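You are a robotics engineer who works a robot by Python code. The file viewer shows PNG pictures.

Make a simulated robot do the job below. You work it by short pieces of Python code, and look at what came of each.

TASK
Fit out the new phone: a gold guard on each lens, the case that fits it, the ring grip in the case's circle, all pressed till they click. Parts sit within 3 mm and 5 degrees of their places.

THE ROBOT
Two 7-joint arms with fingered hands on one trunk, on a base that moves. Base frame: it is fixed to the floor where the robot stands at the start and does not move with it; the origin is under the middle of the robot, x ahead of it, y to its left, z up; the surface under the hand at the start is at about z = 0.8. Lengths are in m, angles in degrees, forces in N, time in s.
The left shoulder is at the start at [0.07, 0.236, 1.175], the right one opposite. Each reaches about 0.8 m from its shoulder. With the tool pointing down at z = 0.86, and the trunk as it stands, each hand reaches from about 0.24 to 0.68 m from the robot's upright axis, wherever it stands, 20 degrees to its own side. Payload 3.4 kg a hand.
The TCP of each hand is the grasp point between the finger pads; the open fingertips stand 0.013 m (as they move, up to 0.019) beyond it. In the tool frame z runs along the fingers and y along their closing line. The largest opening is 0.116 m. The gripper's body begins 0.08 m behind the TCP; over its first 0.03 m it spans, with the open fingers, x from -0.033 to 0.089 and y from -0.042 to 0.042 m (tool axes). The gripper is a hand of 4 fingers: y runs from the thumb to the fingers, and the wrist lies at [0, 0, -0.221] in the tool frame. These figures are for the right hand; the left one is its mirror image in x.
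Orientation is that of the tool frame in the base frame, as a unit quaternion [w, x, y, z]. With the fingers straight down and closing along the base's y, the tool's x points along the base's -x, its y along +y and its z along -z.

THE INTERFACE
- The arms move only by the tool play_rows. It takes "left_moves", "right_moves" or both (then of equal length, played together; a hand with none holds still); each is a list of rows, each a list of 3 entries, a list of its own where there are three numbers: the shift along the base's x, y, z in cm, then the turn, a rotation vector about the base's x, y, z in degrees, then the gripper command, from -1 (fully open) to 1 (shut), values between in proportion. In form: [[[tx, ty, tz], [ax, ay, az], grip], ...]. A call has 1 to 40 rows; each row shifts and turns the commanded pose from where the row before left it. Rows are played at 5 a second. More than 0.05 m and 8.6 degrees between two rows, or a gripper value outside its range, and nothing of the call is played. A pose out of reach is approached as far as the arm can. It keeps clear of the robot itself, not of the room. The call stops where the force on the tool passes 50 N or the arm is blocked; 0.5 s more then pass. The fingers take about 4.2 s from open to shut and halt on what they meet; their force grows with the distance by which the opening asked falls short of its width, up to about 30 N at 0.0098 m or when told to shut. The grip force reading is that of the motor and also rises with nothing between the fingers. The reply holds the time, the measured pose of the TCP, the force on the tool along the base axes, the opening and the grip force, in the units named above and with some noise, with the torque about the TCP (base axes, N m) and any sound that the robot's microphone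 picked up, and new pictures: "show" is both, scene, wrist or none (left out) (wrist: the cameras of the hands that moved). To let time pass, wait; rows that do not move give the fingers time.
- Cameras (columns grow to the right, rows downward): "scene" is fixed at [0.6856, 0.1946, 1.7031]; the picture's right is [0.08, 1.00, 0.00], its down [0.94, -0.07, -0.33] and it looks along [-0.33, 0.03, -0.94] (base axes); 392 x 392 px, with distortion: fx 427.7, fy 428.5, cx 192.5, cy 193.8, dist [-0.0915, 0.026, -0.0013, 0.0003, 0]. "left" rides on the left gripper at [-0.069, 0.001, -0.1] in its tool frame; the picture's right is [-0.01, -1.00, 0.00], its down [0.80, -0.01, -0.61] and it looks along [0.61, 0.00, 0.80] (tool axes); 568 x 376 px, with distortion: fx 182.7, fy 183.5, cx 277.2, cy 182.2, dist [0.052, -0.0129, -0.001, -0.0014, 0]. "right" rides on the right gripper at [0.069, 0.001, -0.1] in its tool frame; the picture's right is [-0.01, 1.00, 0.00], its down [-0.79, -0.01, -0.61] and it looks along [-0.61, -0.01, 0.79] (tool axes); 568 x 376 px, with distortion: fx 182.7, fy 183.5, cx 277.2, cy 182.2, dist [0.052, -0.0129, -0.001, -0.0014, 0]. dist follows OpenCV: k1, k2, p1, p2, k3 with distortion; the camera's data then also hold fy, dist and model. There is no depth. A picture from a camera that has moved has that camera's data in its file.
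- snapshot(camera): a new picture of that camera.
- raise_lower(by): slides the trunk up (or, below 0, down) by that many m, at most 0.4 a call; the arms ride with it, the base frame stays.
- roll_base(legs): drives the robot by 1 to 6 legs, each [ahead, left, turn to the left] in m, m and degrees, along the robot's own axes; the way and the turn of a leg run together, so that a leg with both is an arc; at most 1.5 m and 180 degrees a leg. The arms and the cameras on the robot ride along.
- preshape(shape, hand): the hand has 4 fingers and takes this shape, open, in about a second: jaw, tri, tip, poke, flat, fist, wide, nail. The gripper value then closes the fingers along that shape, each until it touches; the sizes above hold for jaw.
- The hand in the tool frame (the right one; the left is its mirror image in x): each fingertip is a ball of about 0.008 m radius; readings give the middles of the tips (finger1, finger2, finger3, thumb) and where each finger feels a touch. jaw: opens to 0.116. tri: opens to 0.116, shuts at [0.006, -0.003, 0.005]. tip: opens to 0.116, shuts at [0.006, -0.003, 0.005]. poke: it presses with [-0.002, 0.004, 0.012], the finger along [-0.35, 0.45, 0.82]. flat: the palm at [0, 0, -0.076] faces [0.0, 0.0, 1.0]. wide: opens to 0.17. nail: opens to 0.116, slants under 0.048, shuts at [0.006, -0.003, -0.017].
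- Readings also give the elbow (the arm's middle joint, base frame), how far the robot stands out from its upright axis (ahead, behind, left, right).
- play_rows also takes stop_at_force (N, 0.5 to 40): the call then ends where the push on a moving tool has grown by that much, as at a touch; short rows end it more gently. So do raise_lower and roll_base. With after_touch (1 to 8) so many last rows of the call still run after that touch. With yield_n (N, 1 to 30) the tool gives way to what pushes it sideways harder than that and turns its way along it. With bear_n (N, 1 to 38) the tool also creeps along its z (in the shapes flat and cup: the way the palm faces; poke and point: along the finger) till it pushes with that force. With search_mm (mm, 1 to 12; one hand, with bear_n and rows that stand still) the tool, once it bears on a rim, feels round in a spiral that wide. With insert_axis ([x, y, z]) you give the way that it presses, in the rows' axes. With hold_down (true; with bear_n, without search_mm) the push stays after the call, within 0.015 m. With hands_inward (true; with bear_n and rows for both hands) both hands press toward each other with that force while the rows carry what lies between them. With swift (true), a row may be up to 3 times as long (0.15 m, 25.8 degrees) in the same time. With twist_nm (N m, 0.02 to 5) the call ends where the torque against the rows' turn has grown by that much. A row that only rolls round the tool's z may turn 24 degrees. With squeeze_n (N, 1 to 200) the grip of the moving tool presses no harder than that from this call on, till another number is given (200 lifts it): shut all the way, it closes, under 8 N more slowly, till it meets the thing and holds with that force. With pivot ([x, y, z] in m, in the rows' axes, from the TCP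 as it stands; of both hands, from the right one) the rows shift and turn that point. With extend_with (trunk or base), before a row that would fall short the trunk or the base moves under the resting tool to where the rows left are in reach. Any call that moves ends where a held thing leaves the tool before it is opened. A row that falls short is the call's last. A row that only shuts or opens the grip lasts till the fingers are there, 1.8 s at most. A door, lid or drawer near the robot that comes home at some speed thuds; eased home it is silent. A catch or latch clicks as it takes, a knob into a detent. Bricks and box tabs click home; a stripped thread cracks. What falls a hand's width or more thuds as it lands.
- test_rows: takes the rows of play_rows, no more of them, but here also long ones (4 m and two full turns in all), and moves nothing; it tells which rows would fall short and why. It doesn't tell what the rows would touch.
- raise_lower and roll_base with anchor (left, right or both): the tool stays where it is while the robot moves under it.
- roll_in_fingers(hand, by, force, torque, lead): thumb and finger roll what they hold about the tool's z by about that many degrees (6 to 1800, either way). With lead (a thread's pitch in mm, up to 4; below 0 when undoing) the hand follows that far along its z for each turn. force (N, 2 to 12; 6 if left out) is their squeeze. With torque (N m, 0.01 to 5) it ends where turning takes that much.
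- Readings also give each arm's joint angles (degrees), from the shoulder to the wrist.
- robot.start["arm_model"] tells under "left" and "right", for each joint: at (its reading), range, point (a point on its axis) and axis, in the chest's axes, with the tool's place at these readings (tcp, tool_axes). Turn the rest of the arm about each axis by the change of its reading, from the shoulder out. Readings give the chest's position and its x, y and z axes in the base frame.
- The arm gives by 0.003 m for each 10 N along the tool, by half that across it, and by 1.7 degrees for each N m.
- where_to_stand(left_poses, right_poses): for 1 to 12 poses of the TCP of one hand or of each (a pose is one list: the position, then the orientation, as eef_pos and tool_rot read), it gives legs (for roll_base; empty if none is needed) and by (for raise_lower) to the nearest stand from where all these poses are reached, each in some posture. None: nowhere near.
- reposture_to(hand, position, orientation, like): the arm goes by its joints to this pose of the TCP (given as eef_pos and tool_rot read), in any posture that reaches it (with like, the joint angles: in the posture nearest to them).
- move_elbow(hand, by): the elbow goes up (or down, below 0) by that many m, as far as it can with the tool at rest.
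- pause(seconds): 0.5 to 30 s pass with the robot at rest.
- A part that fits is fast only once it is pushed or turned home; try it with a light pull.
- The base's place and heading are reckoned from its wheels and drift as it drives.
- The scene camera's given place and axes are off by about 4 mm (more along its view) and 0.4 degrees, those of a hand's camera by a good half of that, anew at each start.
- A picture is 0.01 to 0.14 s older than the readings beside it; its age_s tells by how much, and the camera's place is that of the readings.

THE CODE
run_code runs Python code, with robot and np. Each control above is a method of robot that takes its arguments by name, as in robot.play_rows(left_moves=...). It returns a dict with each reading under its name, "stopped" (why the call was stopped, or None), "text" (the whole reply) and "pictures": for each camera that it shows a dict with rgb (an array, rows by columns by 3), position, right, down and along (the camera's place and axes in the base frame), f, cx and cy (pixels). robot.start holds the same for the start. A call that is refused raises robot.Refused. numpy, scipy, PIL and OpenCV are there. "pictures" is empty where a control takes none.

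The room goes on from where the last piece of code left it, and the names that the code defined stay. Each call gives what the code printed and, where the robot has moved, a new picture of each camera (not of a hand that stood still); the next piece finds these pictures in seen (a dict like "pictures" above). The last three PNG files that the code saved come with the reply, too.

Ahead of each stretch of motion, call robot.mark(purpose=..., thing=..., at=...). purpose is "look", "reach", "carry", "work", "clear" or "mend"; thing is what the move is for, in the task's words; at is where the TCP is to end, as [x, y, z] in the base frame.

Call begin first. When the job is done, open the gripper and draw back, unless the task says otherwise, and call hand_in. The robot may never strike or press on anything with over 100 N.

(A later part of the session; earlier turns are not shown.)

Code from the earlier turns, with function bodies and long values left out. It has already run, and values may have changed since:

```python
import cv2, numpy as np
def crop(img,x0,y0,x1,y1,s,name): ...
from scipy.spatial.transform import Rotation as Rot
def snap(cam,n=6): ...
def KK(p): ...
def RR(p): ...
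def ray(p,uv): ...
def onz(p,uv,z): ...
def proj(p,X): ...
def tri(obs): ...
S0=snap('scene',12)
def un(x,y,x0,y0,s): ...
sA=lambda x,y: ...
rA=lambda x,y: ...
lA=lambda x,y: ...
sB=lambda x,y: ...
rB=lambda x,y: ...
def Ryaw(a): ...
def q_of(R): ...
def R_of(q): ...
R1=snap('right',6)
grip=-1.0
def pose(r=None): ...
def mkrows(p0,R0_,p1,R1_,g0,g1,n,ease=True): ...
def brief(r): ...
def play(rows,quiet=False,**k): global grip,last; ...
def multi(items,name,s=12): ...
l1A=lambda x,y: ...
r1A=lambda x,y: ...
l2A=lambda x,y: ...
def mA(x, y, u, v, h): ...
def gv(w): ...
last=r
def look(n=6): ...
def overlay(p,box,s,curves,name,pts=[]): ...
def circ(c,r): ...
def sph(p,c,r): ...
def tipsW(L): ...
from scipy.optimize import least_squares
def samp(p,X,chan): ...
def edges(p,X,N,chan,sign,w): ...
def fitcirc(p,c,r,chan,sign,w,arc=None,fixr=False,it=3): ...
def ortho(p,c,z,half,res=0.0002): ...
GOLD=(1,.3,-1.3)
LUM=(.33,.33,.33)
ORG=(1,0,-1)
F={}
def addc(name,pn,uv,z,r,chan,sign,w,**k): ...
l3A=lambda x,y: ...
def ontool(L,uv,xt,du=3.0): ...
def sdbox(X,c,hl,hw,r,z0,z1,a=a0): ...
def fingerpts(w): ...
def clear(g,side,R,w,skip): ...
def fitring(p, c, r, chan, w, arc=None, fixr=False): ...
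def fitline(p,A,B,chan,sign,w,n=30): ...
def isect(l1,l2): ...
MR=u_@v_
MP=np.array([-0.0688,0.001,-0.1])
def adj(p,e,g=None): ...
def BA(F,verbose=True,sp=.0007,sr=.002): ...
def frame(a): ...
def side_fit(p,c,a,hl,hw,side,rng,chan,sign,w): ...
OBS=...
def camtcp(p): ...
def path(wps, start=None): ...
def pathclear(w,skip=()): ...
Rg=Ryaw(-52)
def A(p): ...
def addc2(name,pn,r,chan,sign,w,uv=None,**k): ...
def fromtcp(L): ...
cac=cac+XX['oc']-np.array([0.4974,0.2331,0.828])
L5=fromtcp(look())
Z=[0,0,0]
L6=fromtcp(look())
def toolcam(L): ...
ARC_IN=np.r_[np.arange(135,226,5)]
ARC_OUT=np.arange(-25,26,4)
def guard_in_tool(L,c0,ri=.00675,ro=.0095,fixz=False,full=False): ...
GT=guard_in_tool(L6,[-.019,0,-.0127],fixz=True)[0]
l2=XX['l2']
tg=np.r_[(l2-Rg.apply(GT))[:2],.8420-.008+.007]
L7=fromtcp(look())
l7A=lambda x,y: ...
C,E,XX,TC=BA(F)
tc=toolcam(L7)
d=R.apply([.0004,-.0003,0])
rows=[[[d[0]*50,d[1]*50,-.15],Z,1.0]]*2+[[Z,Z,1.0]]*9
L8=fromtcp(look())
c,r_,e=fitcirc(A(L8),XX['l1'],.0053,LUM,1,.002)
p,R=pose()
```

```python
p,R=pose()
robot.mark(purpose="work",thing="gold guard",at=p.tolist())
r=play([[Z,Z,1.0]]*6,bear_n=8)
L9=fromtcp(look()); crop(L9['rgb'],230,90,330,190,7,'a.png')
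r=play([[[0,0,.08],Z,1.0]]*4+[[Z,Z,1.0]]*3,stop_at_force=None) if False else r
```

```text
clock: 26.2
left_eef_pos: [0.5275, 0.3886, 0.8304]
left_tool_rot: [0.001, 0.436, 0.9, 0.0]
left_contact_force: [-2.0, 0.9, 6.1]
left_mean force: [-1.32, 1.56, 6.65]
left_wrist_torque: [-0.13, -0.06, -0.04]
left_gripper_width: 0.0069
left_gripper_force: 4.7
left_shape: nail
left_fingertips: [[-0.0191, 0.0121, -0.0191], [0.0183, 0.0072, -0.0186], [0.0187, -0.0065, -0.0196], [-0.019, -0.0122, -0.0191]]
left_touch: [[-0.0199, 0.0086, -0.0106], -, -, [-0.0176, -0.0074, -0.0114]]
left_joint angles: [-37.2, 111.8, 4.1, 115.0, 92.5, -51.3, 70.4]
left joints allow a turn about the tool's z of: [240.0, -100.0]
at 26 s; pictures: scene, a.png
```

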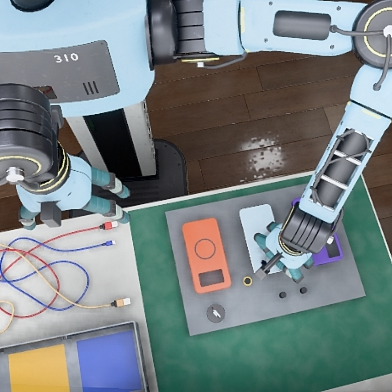

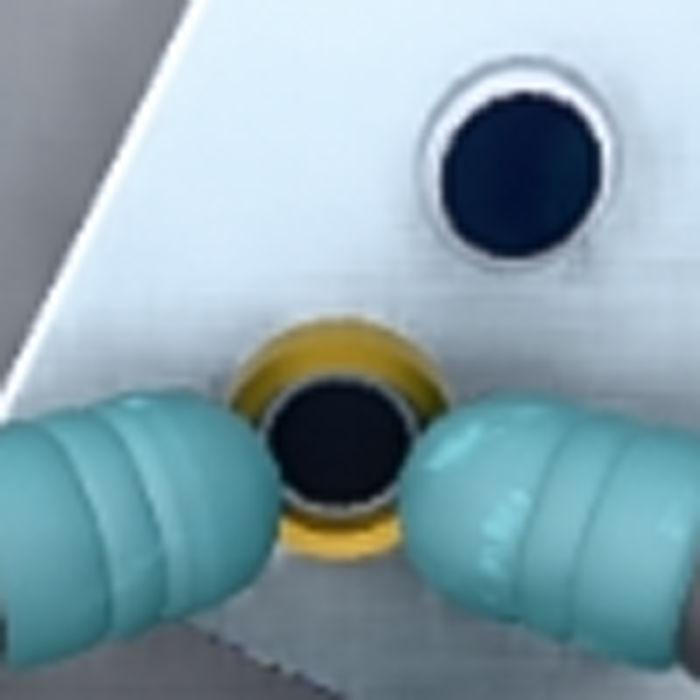

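```python
r=play([[[0,0,.1],Z,1.0]]*3+[[Z,Z,1.0]]*3)
L9=fromtcp(look()); crop(L9['rgb'],230,90,330,190,7,'a.png')
print(guard_in_tool(L9,[-.019,0,-.0123],fixz=True),fitcirc(A(L9),XX['l1'],.0053,LUM,1,.002))
```

```text
clock: 27.5
left_eef_pos: [0.5266, 0.3879, 0.8312]
left_tool_rot: [-0.002, 0.437, 0.899, 0.0]
left_contact_force: [0.3, -0.4, 1.2]
left_mean force: [-0.15, -0.63, 1.12]
left_wrist_torque: [-0.06, 0.01, 0.02]
left_gripper_width: 0.0062
left_gripper_force: 5.3
left_shape: nail
left_fingertips: [[-0.0191, 0.0121, -0.0191], [0.0183, 0.0072, -0.0186], [0.0187, -0.0065, -0.0196], [-0.0192, -0.0118, -0.0182]]
left_touch: [[-0.0204, 0.009, -0.0105], -, -, [-0.0185, -0.0093, -0.0107]]
left_joint angles: [-36.9, 111.8, 3.9, 115.0, 92.5, -51.6, 70.4]
left joints allow a turn about the tool's z of: [240.0, -100.0]
(array([-0.0189,  0.0005, -0.0123]), 0.148) (array([0.5415, 0.3502, 0.8418]), np.float64(0.005367246839274444), np.float64(0.02329533852772278))
at 28 s; pictures: scene, a.png
```

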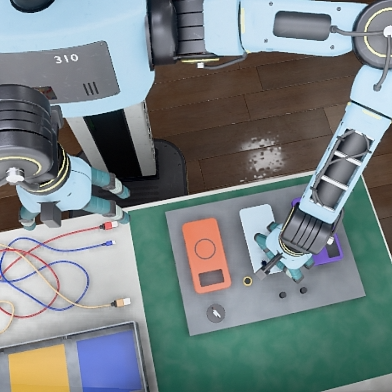

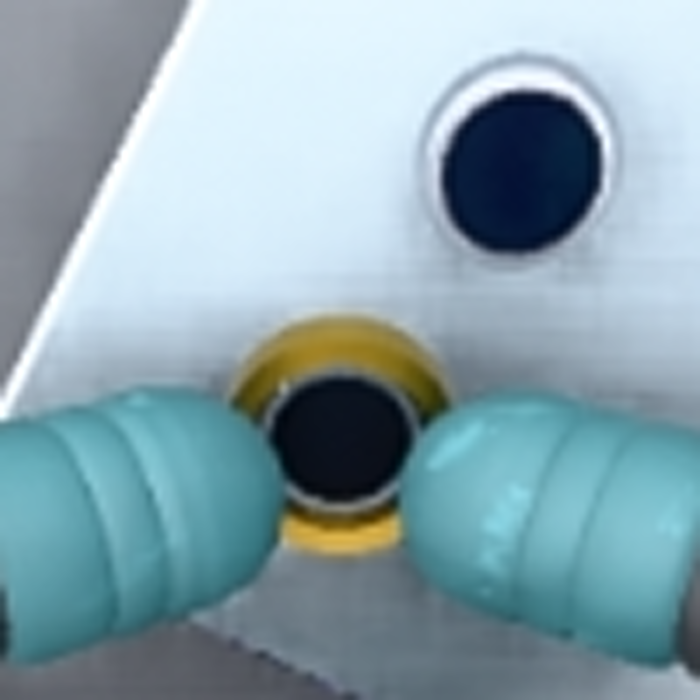

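```python
r=play([[[0,0,.1],Z,1.0]]*2+[[Z,Z,1.0]]*3)
L9=fromtcp(look()); crop(L9['rgb'],230,90,330,190,7,'a.png')
print(guard_in_tool(L9,[-.019,0,-.0123],fixz=True),fitcirc(A(L9),XX['l1'],.0053,LUM,1,.002))
def fingerpts(w):
    Pp=[];Rr=[]
    for x in(-.019,.019):
        for s in(-1,1):
            d=(w-.028)/2
            ch=np.array([[x,s*(.0215+d),-.0183,.008],[x,s*(.038+d),-.0303,.009],[x,s*(.071+d*.6),-.047,.012],[x,s*.04,-.09,.013]])
            for i in range(3):
                for t in np.linspace(0,1,12): q=ch[i]*(1-t)+ch[i+1]*t; Pp.append(q[:3]);Rr.append(q[3])
    return np.array(Pp),np.array(Rr)
g1=XX['g1']; OBS.pop('g2'); OBS['case']=lambda X:sdbox(X,cac,.076,.038,.012,.80,.826)
for w in(.018,.020):
  for yaw in range(-34,-15,2): print('g1',w,yaw,clear([g1[0],g1[1],.8001+.0188],1,Ryaw(yaw),w,['g1','g2'])[1])
```

```text
clock: 28.6
left_eef_pos: [0.5262, 0.3889, 0.8329]
left_tool_rot: [-0.002, 0.437, 0.899, 0.0]
left_contact_force: [-0.7, -0.2, -1.0]
left_mean force: [0.07, -0.03, -1.25]
left_wrist_torque: [0.01, -0.01, 0.0]
left_gripper_width: 0.0059
left_gripper_force: 5.2
left_shape: nail
left_fingertips: [[-0.0188, 0.0126, -0.0182], [0.0183, 0.0072, -0.0186], [0.0187, -0.0065, -0.0196], [-0.0192, -0.0118, -0.0182]]
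left_touch: [[-0.0189, 0.0088, -0.0093], -, -, [-0.0179, -0.0087, -0.0101]]
left_joint angles: [-36.5, 111.9, 3.8, 115.2, 92.6, -51.9, 70.4]
left joints allow a turn about the tool's z of: [240.0, -100.0]
(array([-0.0191,  0.0005, -0.0123]), 0.181) (array([0.5407, 0.3515, 0.8418]), np.float64(0.005465810366879059), np.float64(0.02860596991852843))
g1 0.018 -34 [('case', -4.7), ('phone', 8.1), ('b1', 12.3)]
g1 0.018 -32 [('case', -3.5), ('phone', 7.5), ('b1', 11.8)]
g1 0.018 -30 [('case', -2.6), ('phone', 7.0), ('b1', 11.5)]
g1 0.018 -28 [('case', -1.6), ('phone', 6.4), ('b1', 11.3)]
g1 0.018 -26 [('case', -1.6), ('phone', 5.8), ('b1', 11.3)]
g1 0.018 -24 [('case', -1.9), ('phone', 5.3), ('b1', 11.5)]
g1 0.018 -22 [('case', -2.1), ('phone', 4.7), ('b1', 11.7)]
g1 0.018 -20 [('case', -2.4), ('phone', 4.1), ('b1', 12.2)]
g1 0.018 -18 [('case', -2.7), ('phone', 3.6), ('b1', 12.8)]
g1 0.018 -16 [('case', -2.9), ('phone', 3.0), ('b1', 13.6)]
g1 0.02 -34 [('case', -5.2), ('phone', 8.4), ('b1', 12.1)]
g1 0.02 -32 [('case', -4.0), ('phone', 7.8), ('b1', 11.6)]
g1 0.02 -30 [('case', -2.9), ('phone', 7.2), ('b1', 11.2)]
g1 0.02 -28 [('case', -2.0), ('phone', 6.6), ('b1', 11.1)]
g1 0.02 -26 [('case', -1.9), ('phone', 6.0), ('b1', 11.1)]
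g1 0.02 -24 [('case', -2.2), ('phone', 5.4), ('b1', 11.2)]
g1 0.02 -22 [('case', -2.6), ('phone', 4.8), ('b1', 11.5)]
g1 0.02 -20 [('case', -2.8), ('phone', 4.2), ('b1', 12.0)]
g1 0.02 -18 [('case', -3.0), ('phone', 3.6), ('b1', 12.6)]
g1 0.02 -16 [('case', -3.2), ('phone', 3.0), ('b1', 13.4)]
at 29 s; pictures: scene, a.png
```

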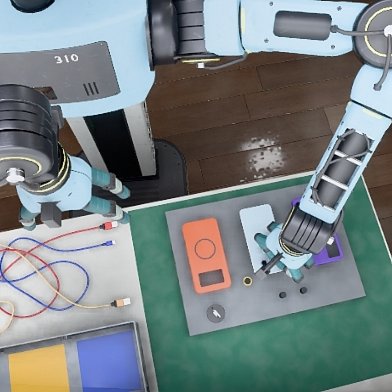

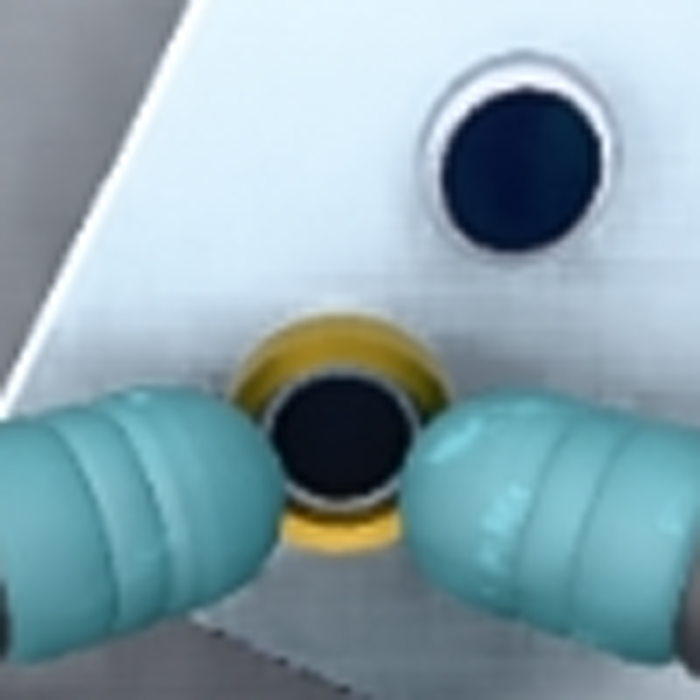

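```python
OBS['lens']=lambda X:sdbox(X,(XX['l1']+XX['l2'])/2,.0095,.021,.0095,.83,.844)
p,R=pose()
robot.mark(purpose="clear",thing="gold guard",at=(p+[0,0,.015]).tolist())
r=play([[[0,0,-.1],Z,1.0],[Z,Z,gv(.019)]],quiet=True); print(r['left_fingertips'],r.get('left_touch'),r.get('heard'))
p,R=pose()
R1g=Ryaw(-25)*Rot.from_euler('x',2,degrees=True)
GT1=np.array([.019,-.0025,-.0125])
tg=g1-R1g.apply(GT1); print(tg); hv=tg+[0,0,.010]
rows=path([(3,p+[0,0,.014],Rg,grip),(7,np.r_[(p+(tg-p)*.95)[:2],.843],Ryaw(-27),grip),(5,hv,R1g,grip)]); pathclear(.020)
print(robot.test_rows(left_moves=rows)['text'])
```

```text
[[-0.0191, 0.0182, -0.0172], [0.0187, 0.0168, -0.0178], [0.0186, -0.0163, -0.0187], [-0.0187, -0.019, -0.0173]] None None
[0.5898 0.3104 0.8002]
[('lens', 0.8), ('lens', 3.9), ('lens', 10.1), ('lens', 13.6), ('lens', 12.9), ('lens', 12.5), ('lens', 13.1), ('lens', 11.6), ('phone', 14.5), ('phone', 15.5), ('phone', 15.8), ('phone', 12.8), ('phone', 7.6), ('phone', 5.8), ('phone', 6.3), ('phone', 6.8)]
every row is in reach
left fingertips at the last pose, as now bent (base frame): [[0.615, 0.318, 0.825], [0.58, 0.334, 0.826], [0.566, 0.303, 0.827], [0.6, 0.286, 0.826]]
at 30 s; pictures: scene, left
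```

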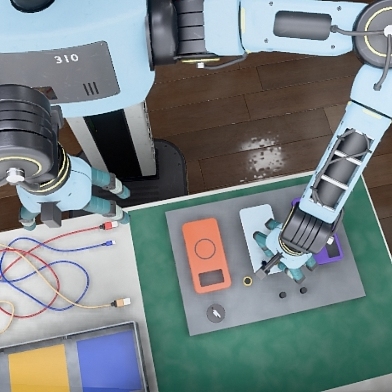

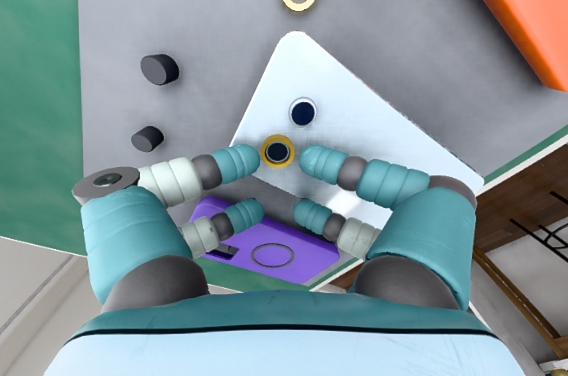

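```python
rows=path([(3,p+[0,0,.014],Rg,grip),(7,np.r_[(p+(tg-p)*1.0)[:2],.843],Ryaw(-26),grip),(6,hv,R1g,grip)]); pathclear(.020)
robot.mark(purpose="reach",thing="gold guard",at=tg.tolist())
r=play(rows)
L10=fromtcp(look()); crop(L10['rgb'],200,130,460,290,5,'a.png')
p,R=pose(); print(R.inv().apply(g1-p))
```

```text
[('lens', 0.8), ('lens', 3.9), ('lens', 10.1), ('lens', 13.6), ('lens', 12.8), ('lens', 12.5), ('lens', 12.7), ('lens', 11.7), ('phone', 15.1), ('phone', 16.6), ('phone', 17.4), ('phone', 14.9), ('phone', 10.4), ('phone', 6.8), ('phone', 6.4), ('phone', 6.4), ('phone', 6.8)]
clock: 33.7
left_eef_pos: [0.591, 0.3105, 0.8089]
left_tool_rot: [-0.004, 0.217, 0.976, -0.013]
left_contact_force: [-0.3, -0.4, 0.2]
left_wrist_torque: [0.04, 0.03, 0.0]
left_gripper_width: 0.0188
left_gripper_force: 0.1
left_shape: nail
left_fingertips: [[-0.0191, 0.0182, -0.0172], [0.019, 0.018, -0.0176], [0.0185, -0.0172, -0.0167], [-0.0187, -0.019, -0.0173]]
left_joint angles: [-61.8, 132.2, 24.5, 103.5, 104.9, -44.2, 102.6]
left joints allow a turn about the tool's z of: [270.0, -80.0]
[ 0.02   -0.0028 -0.0038]
at 34 s; pictures: scene, left, a.png
```

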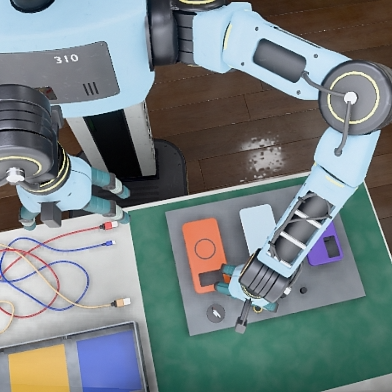

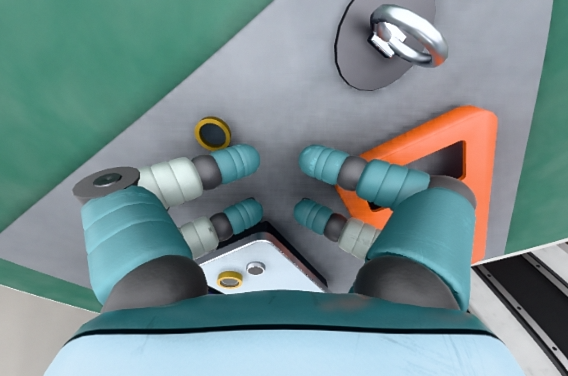

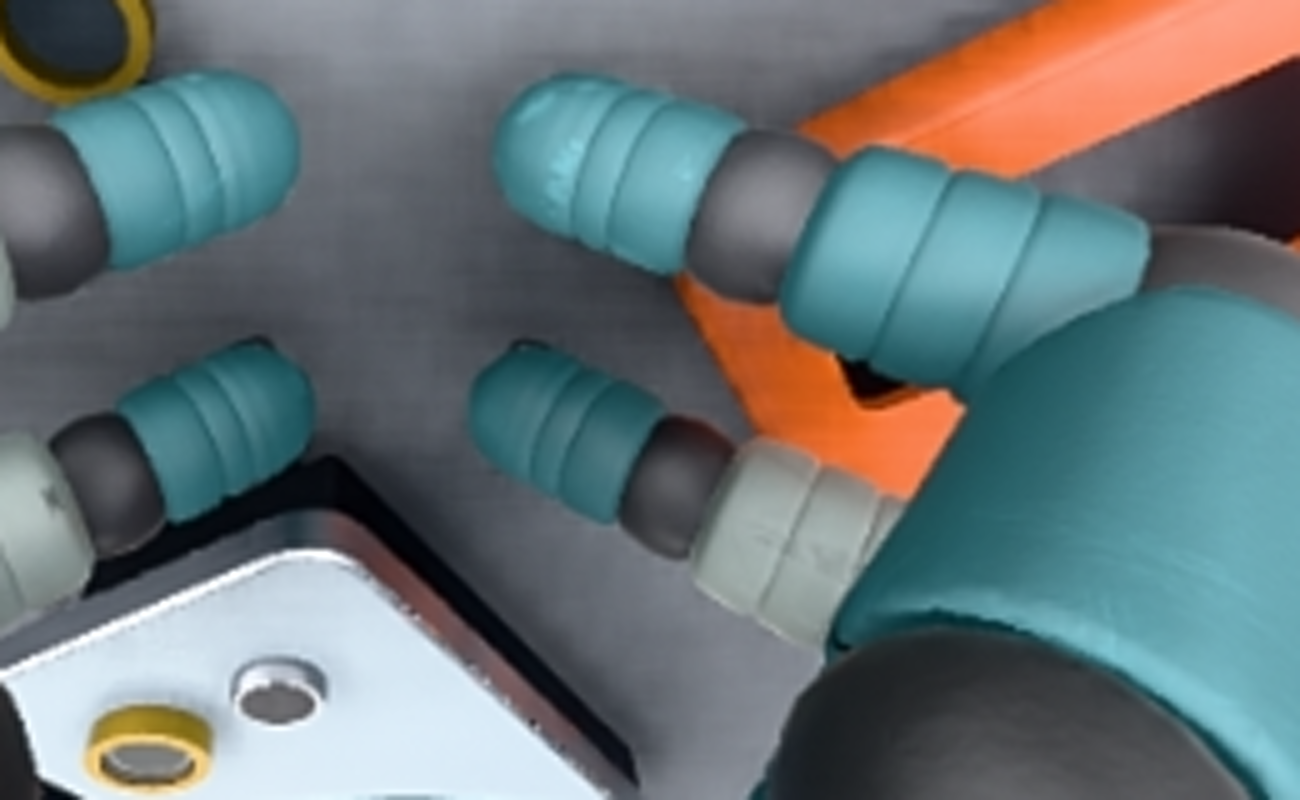

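```python
print(last['text'])
Q=A(L10)
c,r_,e=fitcirc(Q,onz(Q,(212,133),.8127),.0068,GOLD,1,.002); print(c,r_,e); gN=c
print('grip',fitcirc(Q,XX['gr'],.0192,LUM,1,.003,arc=np.arange(80,210,5),fixr=True),XX['gr'])
print('l1',proj(Q,XX['l1']),un(279,703,200,130,5),'l2',proj(Q,XX['l2']+[0,0,.0016]),un(148,761,200,130,5))
S2=snap('scene',8);R3=snap('right',4)
multi([(L10,(212,133),24),(S2,(256,305),30),(S0,(256,305),30),(R3,(400,115),40),(R1,(400,115),40),(L10,(243,275),25)],'a.png')
for side,yaws in((-1,range(-65,-10,5)),(1,range(-65,-10,10))):
    for yaw in yaws: print(side,yaw,clear([gN[0],gN[1],.8189],side,Ryaw(yaw),.022,['g1','g2'])[1])
```

```text
clock: 33.7
left_eef_pos: [0.591, 0.3105, 0.8089]
left_tool_rot: [-0.004, 0.217, 0.976, -0.013]
left_contact_force: [-0.3, -0.4, 0.2]
left_wrist_torque: [0.04, 0.03, 0.0]
left_gripper_width: 0.0188
left_gripper_force: 0.1
left_shape: nail
left_fingertips: [[-0.0191, 0.0182, -0.0172], [0.019, 0.018, -0.0176], [0.0185, -0.0172, -0.0167], [-0.0187, -0.019, -0.0173]]
left_joint angles: [-61.8, 132.2, 24.5, 103.5, 104.9, -44.2, 102.6]
left_elbow: [0.402, 0.4324, 1.2448]
right_eef_pos: [0.4979, 0.0453, 1.1508]
right_tool_rot: [-0.001, -0.001, 1.0, -0.001]
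right_contact_force: [-0.4, -0.5, -0.1]
right_wrist_torque: [0.0, -0.02, 0.0]
right_gripper_width: 0.1161
right_gripper_force: 0.1
right_shape: jaw
right_fingertips: [[0.0189, 0.0661, 0.0051], [-0.0193, 0.0662, 0.0053], [-0.0189, -0.0665, 0.0054], [0.0192, -0.0666, 0.0048]]
right_joint angles: [100.7, 4.0, -64.3, 93.5, 103.4, -115.2, 4.9]
right_elbow: [0.4902, -0.2272, 1.2399]
left joints allow a turn about the tool's z of: [270.0, -80.0]
trunk travel left (down, up): [-0.682, 0.258]
robot x, y, heading: [0.1531, -0.0005, 0.1]
stands out: [0.531, 0.263, 0.509, 0.3]
chest position: [0.1546, 0.0006, 1.1757]
chest axes: [[1.0, 0.0011, -0.0027], [-0.0011, 1.0, -0.0013], [0.0027, 0.0013, 1.0]]
[0.6293 0.332  0.8127] 0.00672769360545583 0.05899545025287844
grip (array([0.6328, 0.2445, 0.8103]), 0.0192, np.float64(0.07146030268741221)) [0.6317 0.2441 0.8103]
l1 [257.7684 270.8659] [255.4 270.2] l2 [231.8118 282.9983] [229.2 281.8]
-1 -65 [('phone', -11.3), ('lens', -4.6), ('stand', 1.1)]
-1 -60 [('phone', -11.6), ('stand', 0.8), ('lens', 1.0)]
-1 -55 [('phone', -11.2), ('stand', 2.6), ('b1', 6.0)]
-1 -50 [('phone', -6.6), ('b1', 3.7), ('stand', 5.9)]
-1 -45 [('phone', -1.9), ('b1', 1.7), ('case', 9.6)]
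-1 -40 [('b1', -0.6), ('phone', 2.4), ('case', 9.6)]
-1 -35 [('b1', -2.6), ('phone', 6.3), ('case', 10.4)]
-1 -30 [('b1', -3.6), ('phone', 9.6), ('case', 12.1)]
-1 -25 [('b1', -3.4), ('case', 9.4), ('phone', 12.5)]
-1 -20 [('b1', -2.2), ('case', 7.3), ('phone', 14.8)]
-1 -15 [('b1', -0.6), ('case', 6.0), ('grip', 13.2)]
1 -65 [('case', 7.4), ('phone', 15.5), ('grip', 18.3)]
1 -55 [('case', 11.4), ('grip', 16.4), ('phone', 26.2)]
1 -45 [('grip', 9.1), ('case', 9.6), ('phone', 35.9)]
1 -35 [('grip', -1.6), ('case', 10.4), ('b1', 34.7)]
1 -25 [('grip', -9.6), ('case', 15.0), ('b1', 28.9)]
1 -15 [('grip', -5.8), ('b1', 22.1), ('case', 22.7)]
at 34 s; pictures: a.png
```

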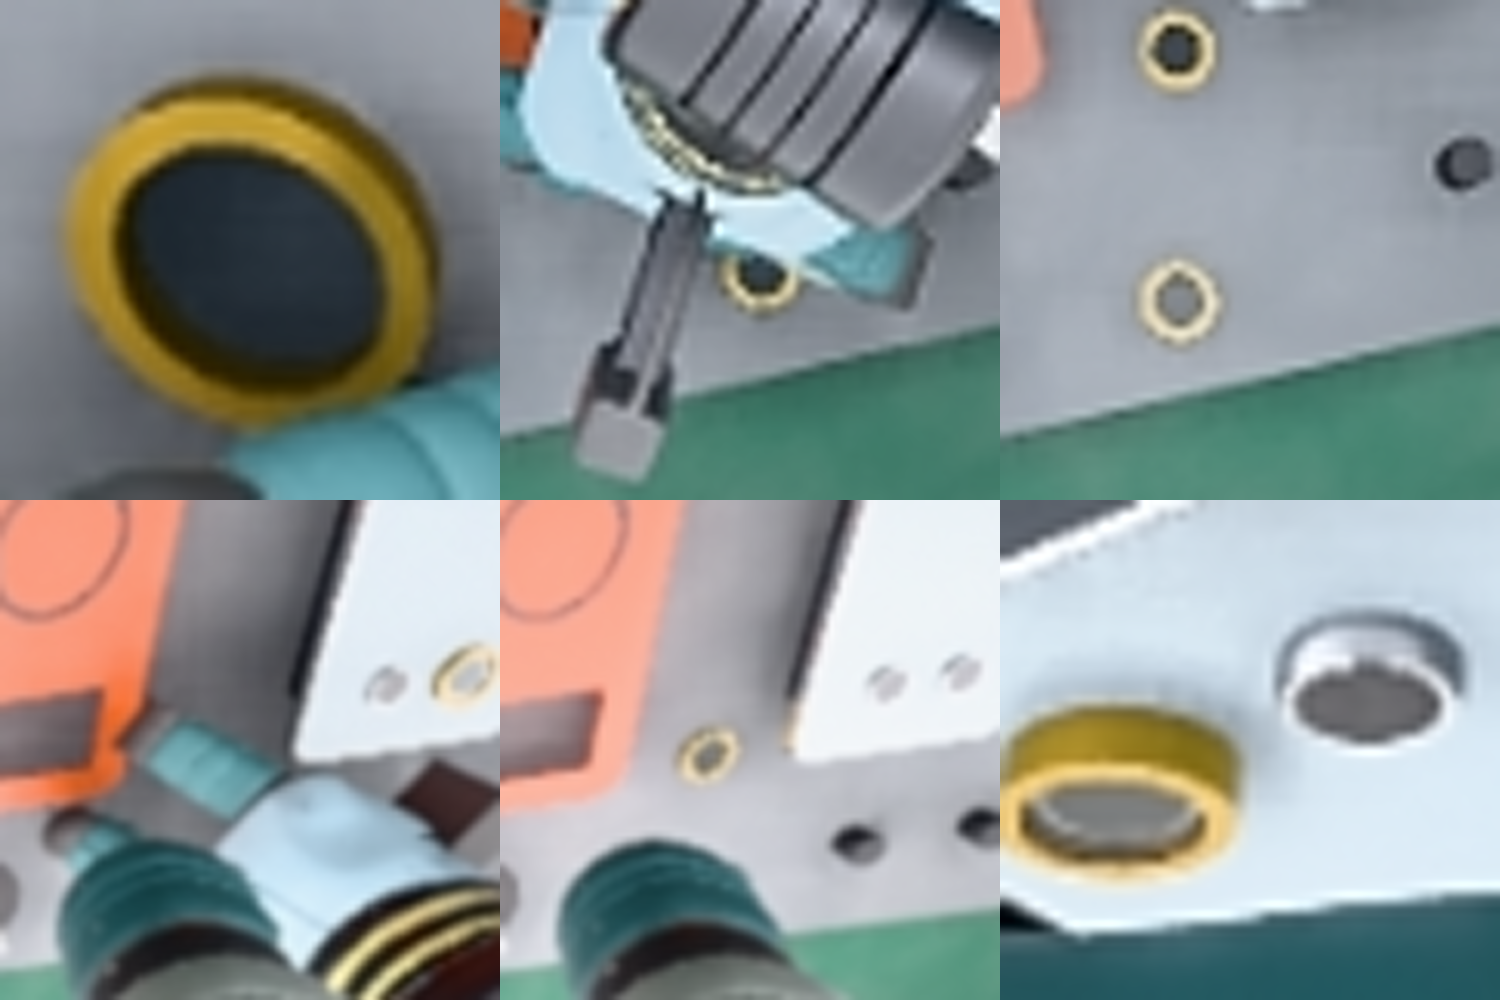

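```python
gN=np.array([.6286,.3317,.8127]); g1=gN
Rg=Ryaw(-54); GT1=np.array([.019,0,-.0125])
tg=gN-Rg.apply(GT1); hv=tg+[0,0,.009]; p,R=pose()
rows=path([(5,p+(hv-p)*.6+[0,0,.004],Ryaw(-42),gv(.025)),(4,hv,Rg,gv(.025))]); pathclear(.024)
t=robot.test_rows(left_moves=rows)['text']; print(t)
if t.startswith('every'):
    robot.mark(purpose="reach",thing="gold guard",at=tg.tolist())
    r=play(rows)
    L11=fromtcp(look()); crop(L11['rgb'],200,130,360,250,7,'a.png')
    p,R=pose(); print(R.inv().apply(gN-p))
    print(guard_in_tool(L11,R.inv().apply(gN-p),fixz=True,full=True),guard_in_tool(L11,R.inv().apply(gN-p),full=True))
```

```text
[('g1', 6.8), ('g1', 6.7), ('g1', 7.2), ('g1', 8.9), ('g1', 11.9), ('g1', 10.3), ('g1', 9.3), ('g1', 8.3), ('g1', 8.6), ('g1', 9.2)]
every row is in reach
left fingertips at the last pose, as now bent (base frame): [[0.664, 0.311, 0.826], [0.642, 0.342, 0.826], [0.614, 0.321, 0.826], [0.635, 0.29, 0.826]]
clock: 35.9
left_eef_pos: [0.6388, 0.3159, 0.809]
left_tool_rot: [-0.002, 0.453, 0.891, -0.001]
left_contact_force: [-0.8, 0.0, 0.5]
left_wrist_torque: [0.0, -0.02, -0.01]
left_gripper_width: 0.0245
left_gripper_force: 0.0
left_shape: nail
left_fingertips: [[-0.0192, 0.02, -0.0174], [0.0194, 0.0213, -0.0175], [0.0191, -0.0209, -0.0166], [-0.0196, -0.0214, -0.0167]]
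left_joint angles: [-66.1, 139.8, 26.2, 91.1, 114.9, -44.7, 65.9]
left joints allow a turn about the tool's z of: [230.0, -110.0]
[ 0.0188  0.0011 -0.0037]
(array([ 0.0188,  0.0006, -0.0037]), 0.187) (array([ 0.0212,  0.0006, -0.0011]), 0.086)
at 36 s; pictures: scene, left, a.png
```

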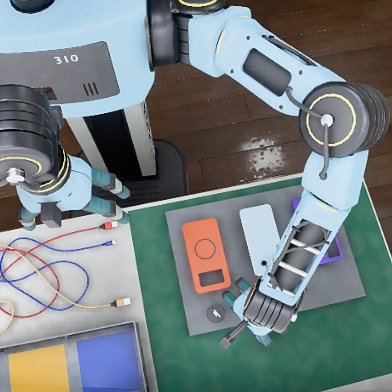

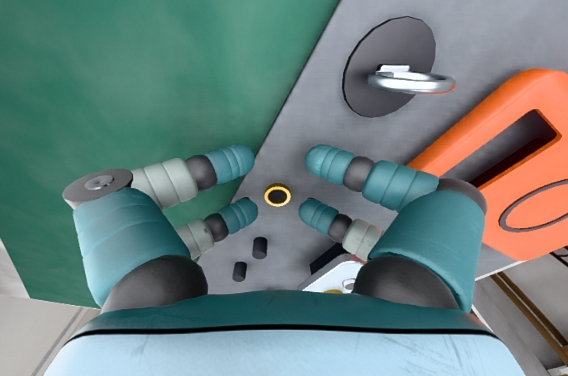

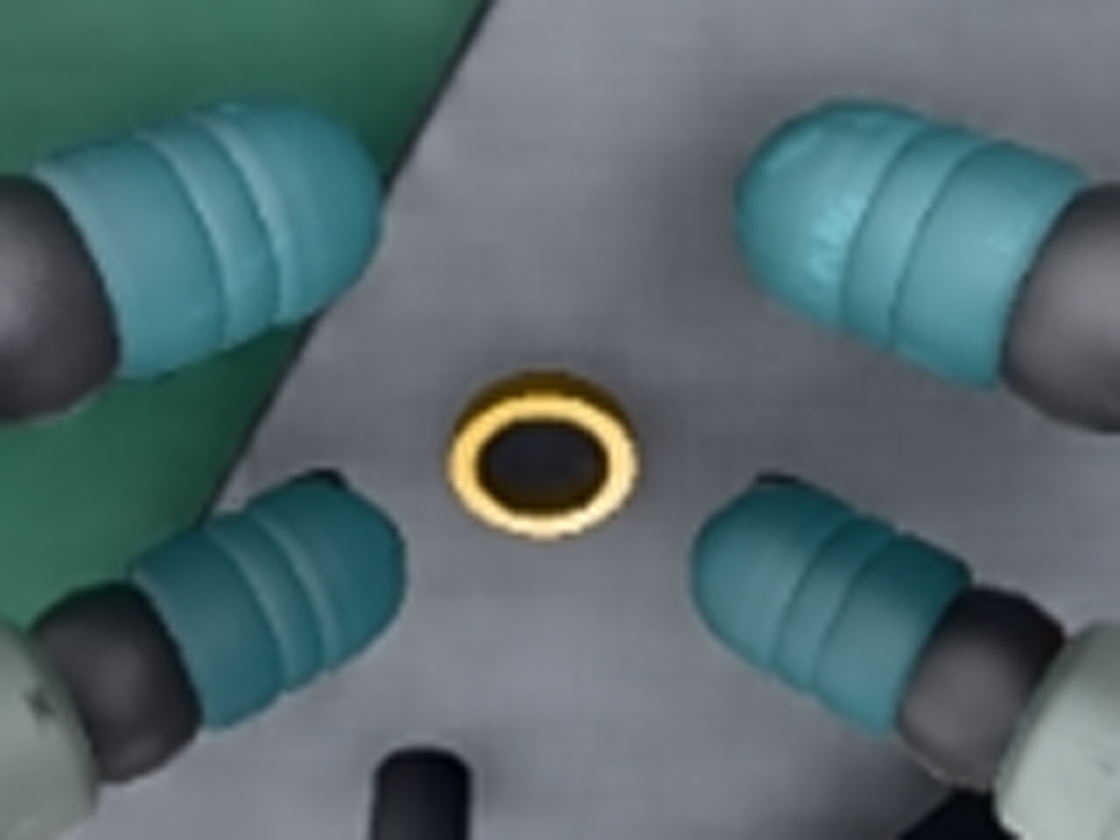

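```python
p,R=pose(); gw=p+R.apply([.019,.0006,-.0037])
Rg=Ryaw(-68); tg=gw-Rg.apply(GT1); tg[2]=.8025
rows=path([(5,tg,Rg,gv(.021))]); pathclear(.022,['g1'])
r=play(rows,quiet=True); print(r['left_eef_pos'],r.get('left_touch'),r['stopped'])
L12=fromtcp(look(3)); p,R=pose(); z=(p[2]-.8127)
g=guard_in_tool(L12,[.019,0,z],fixz=True,full=True); print(g)
if abs(g[0][0]-.019)<.0012 and abs(g[0][1])<.003:
    r=play([[Z,Z,grip]]*7,bear_n=3)
L12=fromtcp(look()); crop(L12['rgb'],200,130,360,250,7,'a.png')
p,R=pose(); print(guard_in_tool(L12,[.019,0,p[2]-.8127],fixz=True,full=True))
```

```text
[('case', 19.3), ('case', 18.3), ('case', 15.3), ('case', 11.9), ('case', 9.2), ('case', 8.2)]
[0.6346, 0.3149, 0.802] None None
(array([ 0.0193,  0.0003, -0.0107]), 0.151)
clock: 38.8
left_eef_pos: [0.6349, 0.3139, 0.8]
left_tool_rot: [0.002, 0.561, 0.828, -0.002]
left_contact_force: [-1.1, 0.9, 3.3]
left_mean force: [-0.18, 0.33, 1.71]
left_wrist_torque: [0.0, 0.0, -0.01]
left_gripper_width: 0.0212
left_gripper_force: 0.1
left_shape: nail
left_fingertips: [[-0.0188, 0.0182, -0.0166], [0.0187, 0.0177, -0.0178], [0.0194, -0.0187, -0.0186], [-0.0192, -0.0186, -0.0166]]
left_touch: [[-0.0169, 0.0155, -0.0083], -, [0.0207, -0.0176, -0.0078], [-0.0173, -0.0158, -0.0081]]
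left_joint angles: [-67.0, 140.8, 24.9, 91.3, 115.3, -42.3, 52.0]
left joints allow a turn about the tool's z of: [220.0, -120.0]
(array([ 0.0199,  0.0001, -0.0127]), 0.1)
at 39 s; pictures: scene, left, a.png
```

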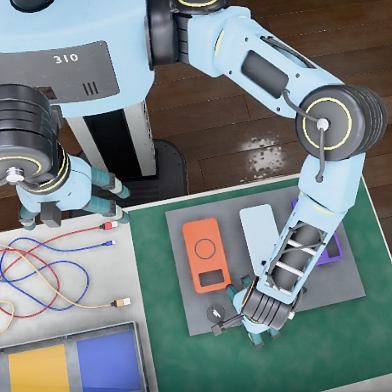

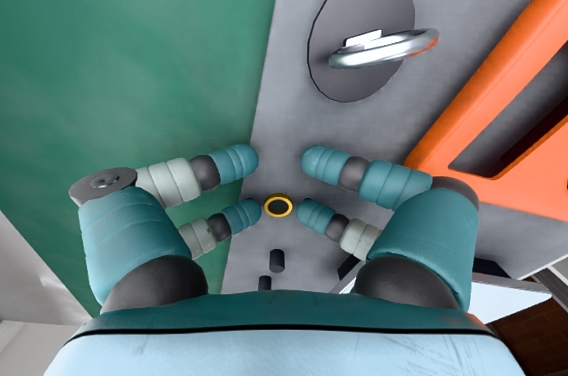

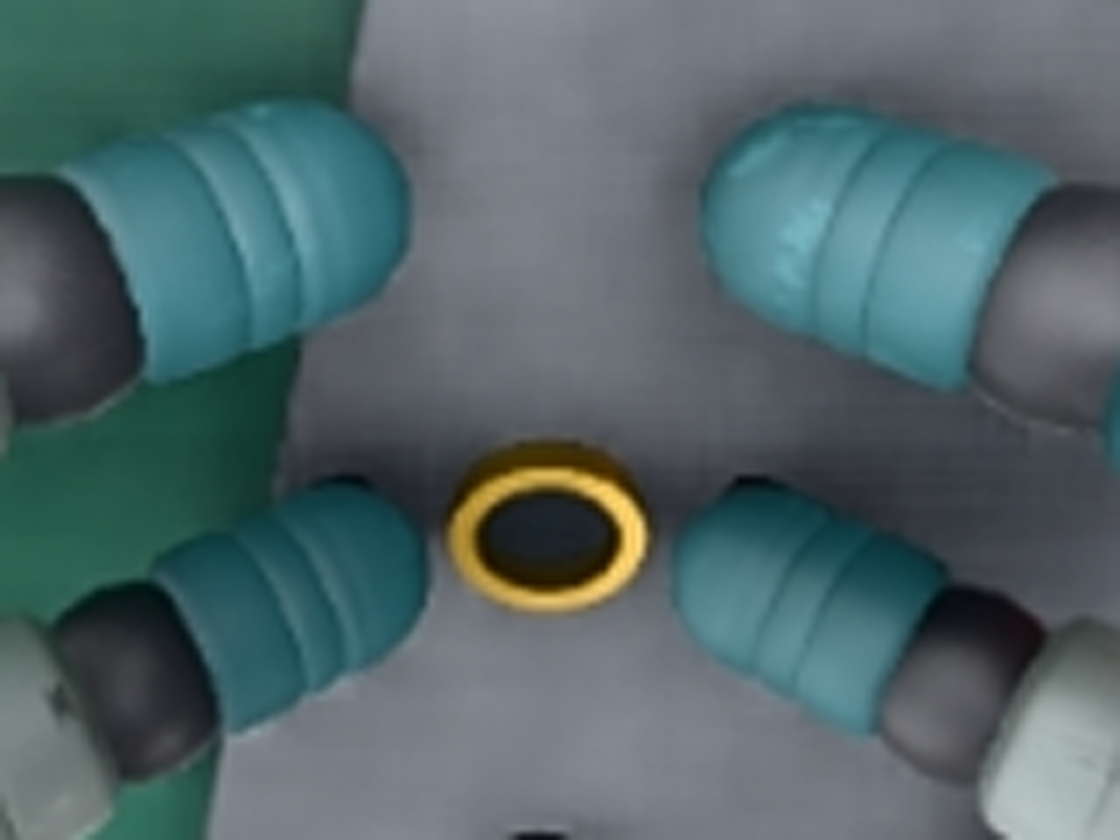

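```python
r=play([[Z,Z,1.0]]*3,bear_n=3,squeeze_n=5)
L13=fromtcp(look()); crop(L13['rgb'],230,160,330,250,9,'a.png')
print(guard_in_tool(L13,[.0195,0,-.0125],fixz=True),guard_in_tool(L13,[.0195,0,-.0125]))
```

```text
clock: 40.6
left_eef_pos: [0.6348, 0.3135, 0.8004]
left_tool_rot: [0.001, 0.56, 0.829, -0.001]
left_contact_force: [-0.1, -0.7, 2.5]
left_mean force: [-0.22, -0.37, 2.35]
left_wrist_torque: [0.02, 0.0, 0.03]
left_gripper_width: 0.0028
left_gripper_force: 5.1
left_shape: nail
left_fingertips: [[-0.019, 0.0077, -0.0185], [0.019, 0.0117, -0.0192], [0.0184, -0.0118, -0.019], [-0.0185, -0.0064, -0.018]]
left_touch: [-, [0.0178, 0.0088, -0.0109], [0.0202, -0.0092, -0.0119], -]
left_joint angles: [-66.8, 140.9, 24.9, 91.4, 115.3, -42.4, 52.2]
left joints allow a turn about the tool's z of: [220.0, -120.0]
stopped in row 2 (left hand): the held thing left the tool; the commanded pose is now the measured one
(array([ 0.0199, -0.0002, -0.0125]), 0.038) (array([ 0.0201, -0.0002, -0.0124]), 0.037)
at 41 s; pictures: scene, left, a.png
```

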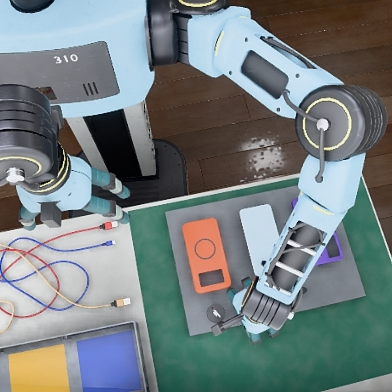

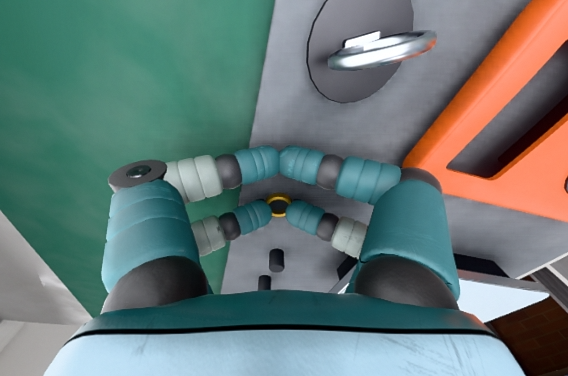

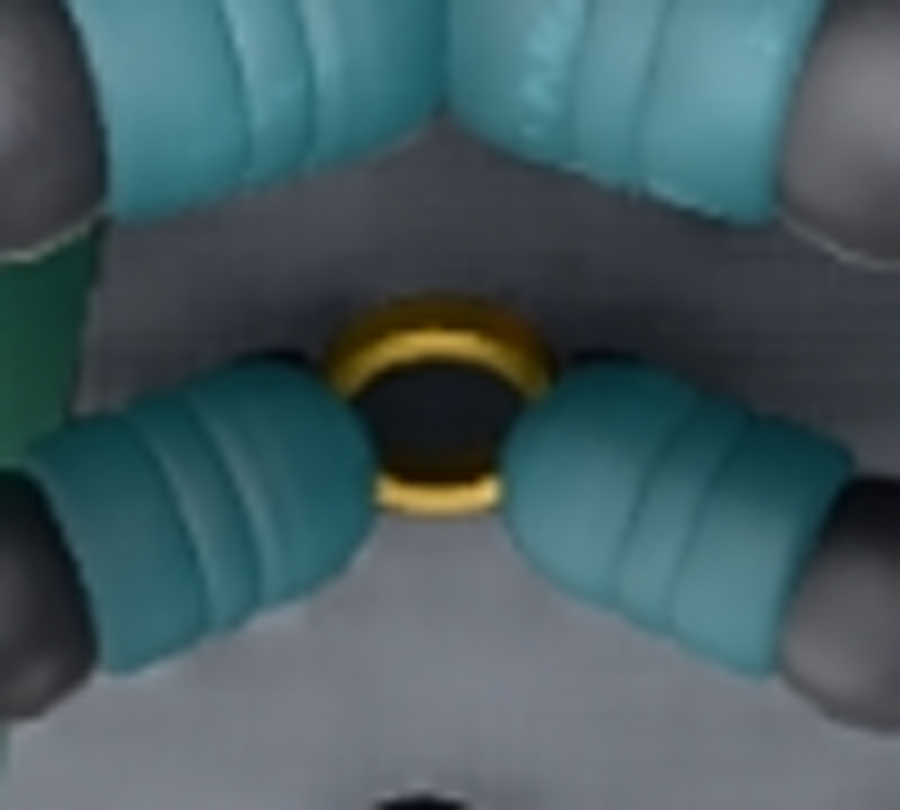

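```python
GT=np.array([.0199,-.0002,-.0124]); p,R=pose(); l1=XX['l1']
tg=np.r_[(l1-Rg.apply(GT))[:2],.841]
robot.mark(purpose="carry",thing="gold guard",at=(tg-[0,0,.010]).tolist())
rows=path([(3,p+[0,0,.022],Rg,1),(4,p+(tg-p)*[.1,.1,0]+[0,0,.050],Rg,1),(6,tg+(p-tg)*[.08,.08,0]+[0,0,.009],Rg,1),(3,tg,Rg,1)]); pathclear(.008,['g1'])
r=play(rows)
L14=fromtcp(look()); crop(L14['rgb'],230,160,330,250,9,'a.png'); print(guard_in_tool(L14,GT),guard_in_tool(L14,GT,fixz=True),tg)
```

```text
[('case', 7.9), ('case', 11.7), ('phone', 17.8), ('phone', 23.4), ('phone', 29.0), ('grip', 32.8), ('grip', 37.0), ('grip', 40.0), ('phone', 36.3), ('phone', 28.2), ('phone', 21.0), ('lens', 18.6), ('lens', 16.4), ('lens', 16.3), ('lens', 13.9), ('lens', 9.6), ('lens', 7.4)]
clock: 44.2
left_eef_pos: [0.5481, 0.3322, 0.8396]
left_tool_rot: [0.001, 0.56, 0.829, -0.001]
left_contact_force: [0.8, -0.6, -0.8]
left_wrist_torque: [0.01, -0.01, 0.02]
left_gripper_width: 0.0019
left_gripper_force: 3.0
left_shape: nail
left_fingertips: [[-0.0186, 0.0072, -0.0184], [0.0194, 0.0123, -0.0184], [0.0186, -0.0119, -0.0179], [-0.0185, -0.0064, -0.018]]
left_touch: [-, [0.018, 0.0089, -0.0098], [0.02, -0.0086, -0.0091], -]
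left_joint angles: [-44.3, 130.5, 8.7, 115.8, 103.6, -41.2, 61.2]
left joints allow a turn about the tool's z of: [230.0, -120.0]
(array([ 0.0199, -0.0001, -0.0121]), 0.049) (array([ 0.0196, -0.0001, -0.0124]), 0.051) [0.5483 0.3319 0.841 ]
at 44 s; pictures: scene, left, a.png
```

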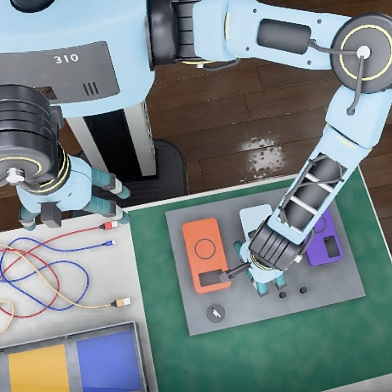

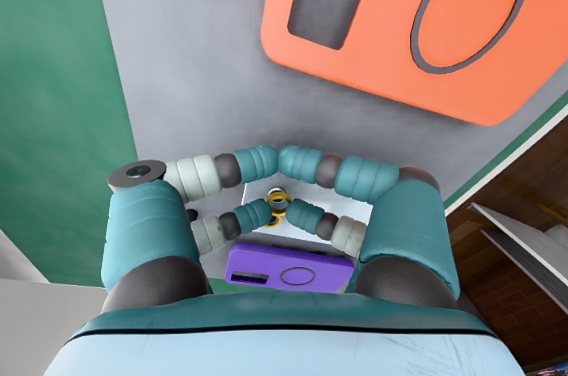

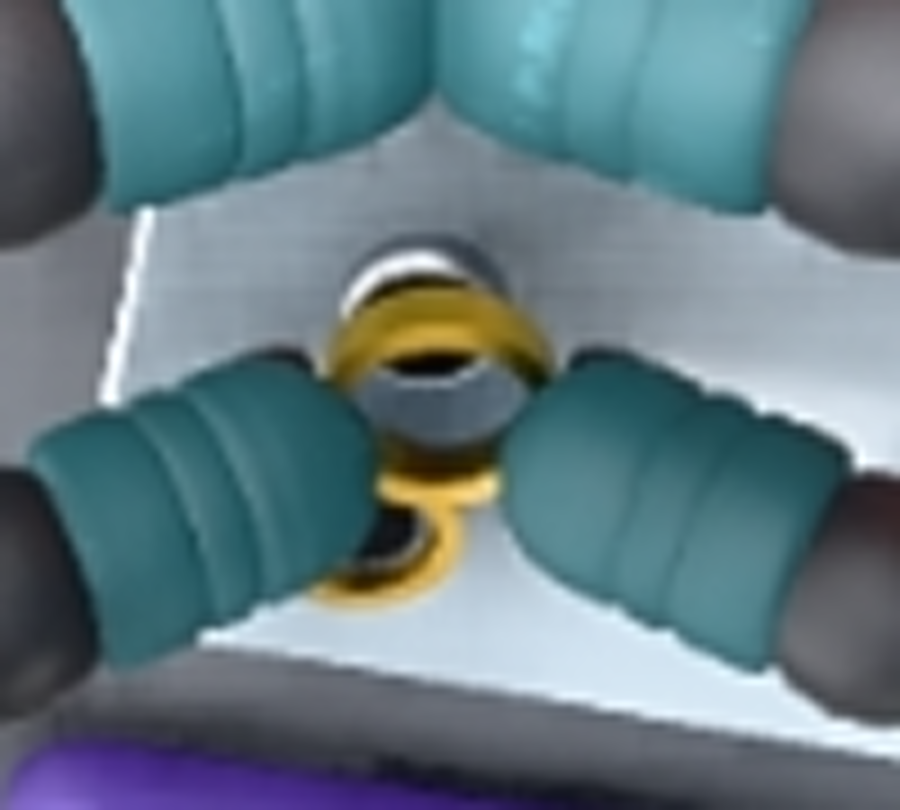

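```python
def pnp(L,pts,sp=.001,sr=.002):
    def f(g):
        q=adj(L,E['L'],g); return np.r_[np.concatenate([(proj(q,X)-uv)/s for X,uv,s in pts]),g[:3]/sp,g[3:]/sr]
    s=least_squares(f,np.zeros(6),x_scale=1e-3); print('pnp',s.x,np.round(s.fun[:-6],1)); return adj(L,E['L'],s.x)
def w2t(q,L,X):
    tc=toolcam(L); return tc['position']+((np.array(X)-q['position'])@RR(q).T)@RR(tc)
Q=A(L14); u14=lambda x,y:un(x,y,230,160,9)
c1,r1,e1=fitring(Q,XX['oc'],.0208,ORG,.004); c2,r2,e2=fitring(Q,XX['pc'],.0208,(0,-1,1),.005); print(c1,r1,e1,c2,r2,e2)
c3,r3,e3=fitcirc(Q,onz(Q,u14(426,326),.842),.0053,LUM,1,.0012,arc=np.r_[np.arange(112-35,112+36,5),np.arange(292-30,292+31,5)],fixr=True); print(c3,e3,proj(Q,c3),u14(426,326))
q=pnp(L14,[(XX['oc'],proj(Q,c1),.3),(XX['pc'],proj(Q,c2),.2),(XX['l1'],proj(Q,c3),.4)])
print('lens in tool',w2t(q,L14,onz(q,proj(Q,c3),.8419)))
tc=toolcam(L14)
for nm,far,near,z in(('L13',u14(440,517),u14(440,362),-.0124),('L14',u14(440,506),u14(440,352),-.0114)):
    print(nm,onz(tc,far,z)-[.0095,0,0],onz(tc,near,z)+[.00675,0,0])
```

```text
[0.4996 0.2333 0.827 ] 0.02062042576248246 0.05001991333486097 [0.4619 0.4774 0.8266] 0.02084753466870578 0.11861603564482237
[0.5416 0.3505 0.842 ] 0.1678964604902881 [276.6868 195.7487] [276.8889 195.7778]
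pnp [-0.0004 -0.0005 -0.0001  0.0004 -0.0006 -0.001 ] [-0.3 -0.4 -1.2  0.   2.2  0.7]
lens in tool [ 0.0194  0.0008 -0.0024]
L13 [ 0.0206 -0.0005 -0.0124] [ 0.0207 -0.0002 -0.0124]
L14 [ 0.0205 -0.0005 -0.0114] [ 0.0207 -0.0003 -0.0114]
at 44 s; pictures: none, as the robot has not moved
```

```python
p,R=pose(); d=R.apply([-.0006,.0011,0])
r=play([[[d[0]*50,d[1]*50,-.165],Z,1.0]]*2,quiet=True); print(r['left_eef_pos'],r['stopped'],p,d)
L15=fromtcp(look()); crop(L15['rgb'],250,175,310,235,14,'a.png')
Q=A(L15)
c1,r1,e1=fitring(Q,XX['oc'],.0208,ORG,.004); c2,r2,e2=fitring(Q,XX['pc'],.0208,(0,-1,1),.005); print(c1,r1,e1,c2,r2,e2)
p,R=pose(); print(R.inv().apply(c3-p))
```

```text
[0.5487, 0.3315, 0.8355] None [0.5481 0.3322 0.8396] [ 0.0012 -0.0001  0.    ]
[0.4991 0.2337 0.827 ] 0.020669898845218682 0.06112193117930459 [0.4618 0.4775 0.8266] 0.02080796740640754 0.17456891577884506
[ 0.0203  0.0005 -0.0066]
at 45 s; pictures: scene, left, a.png
```

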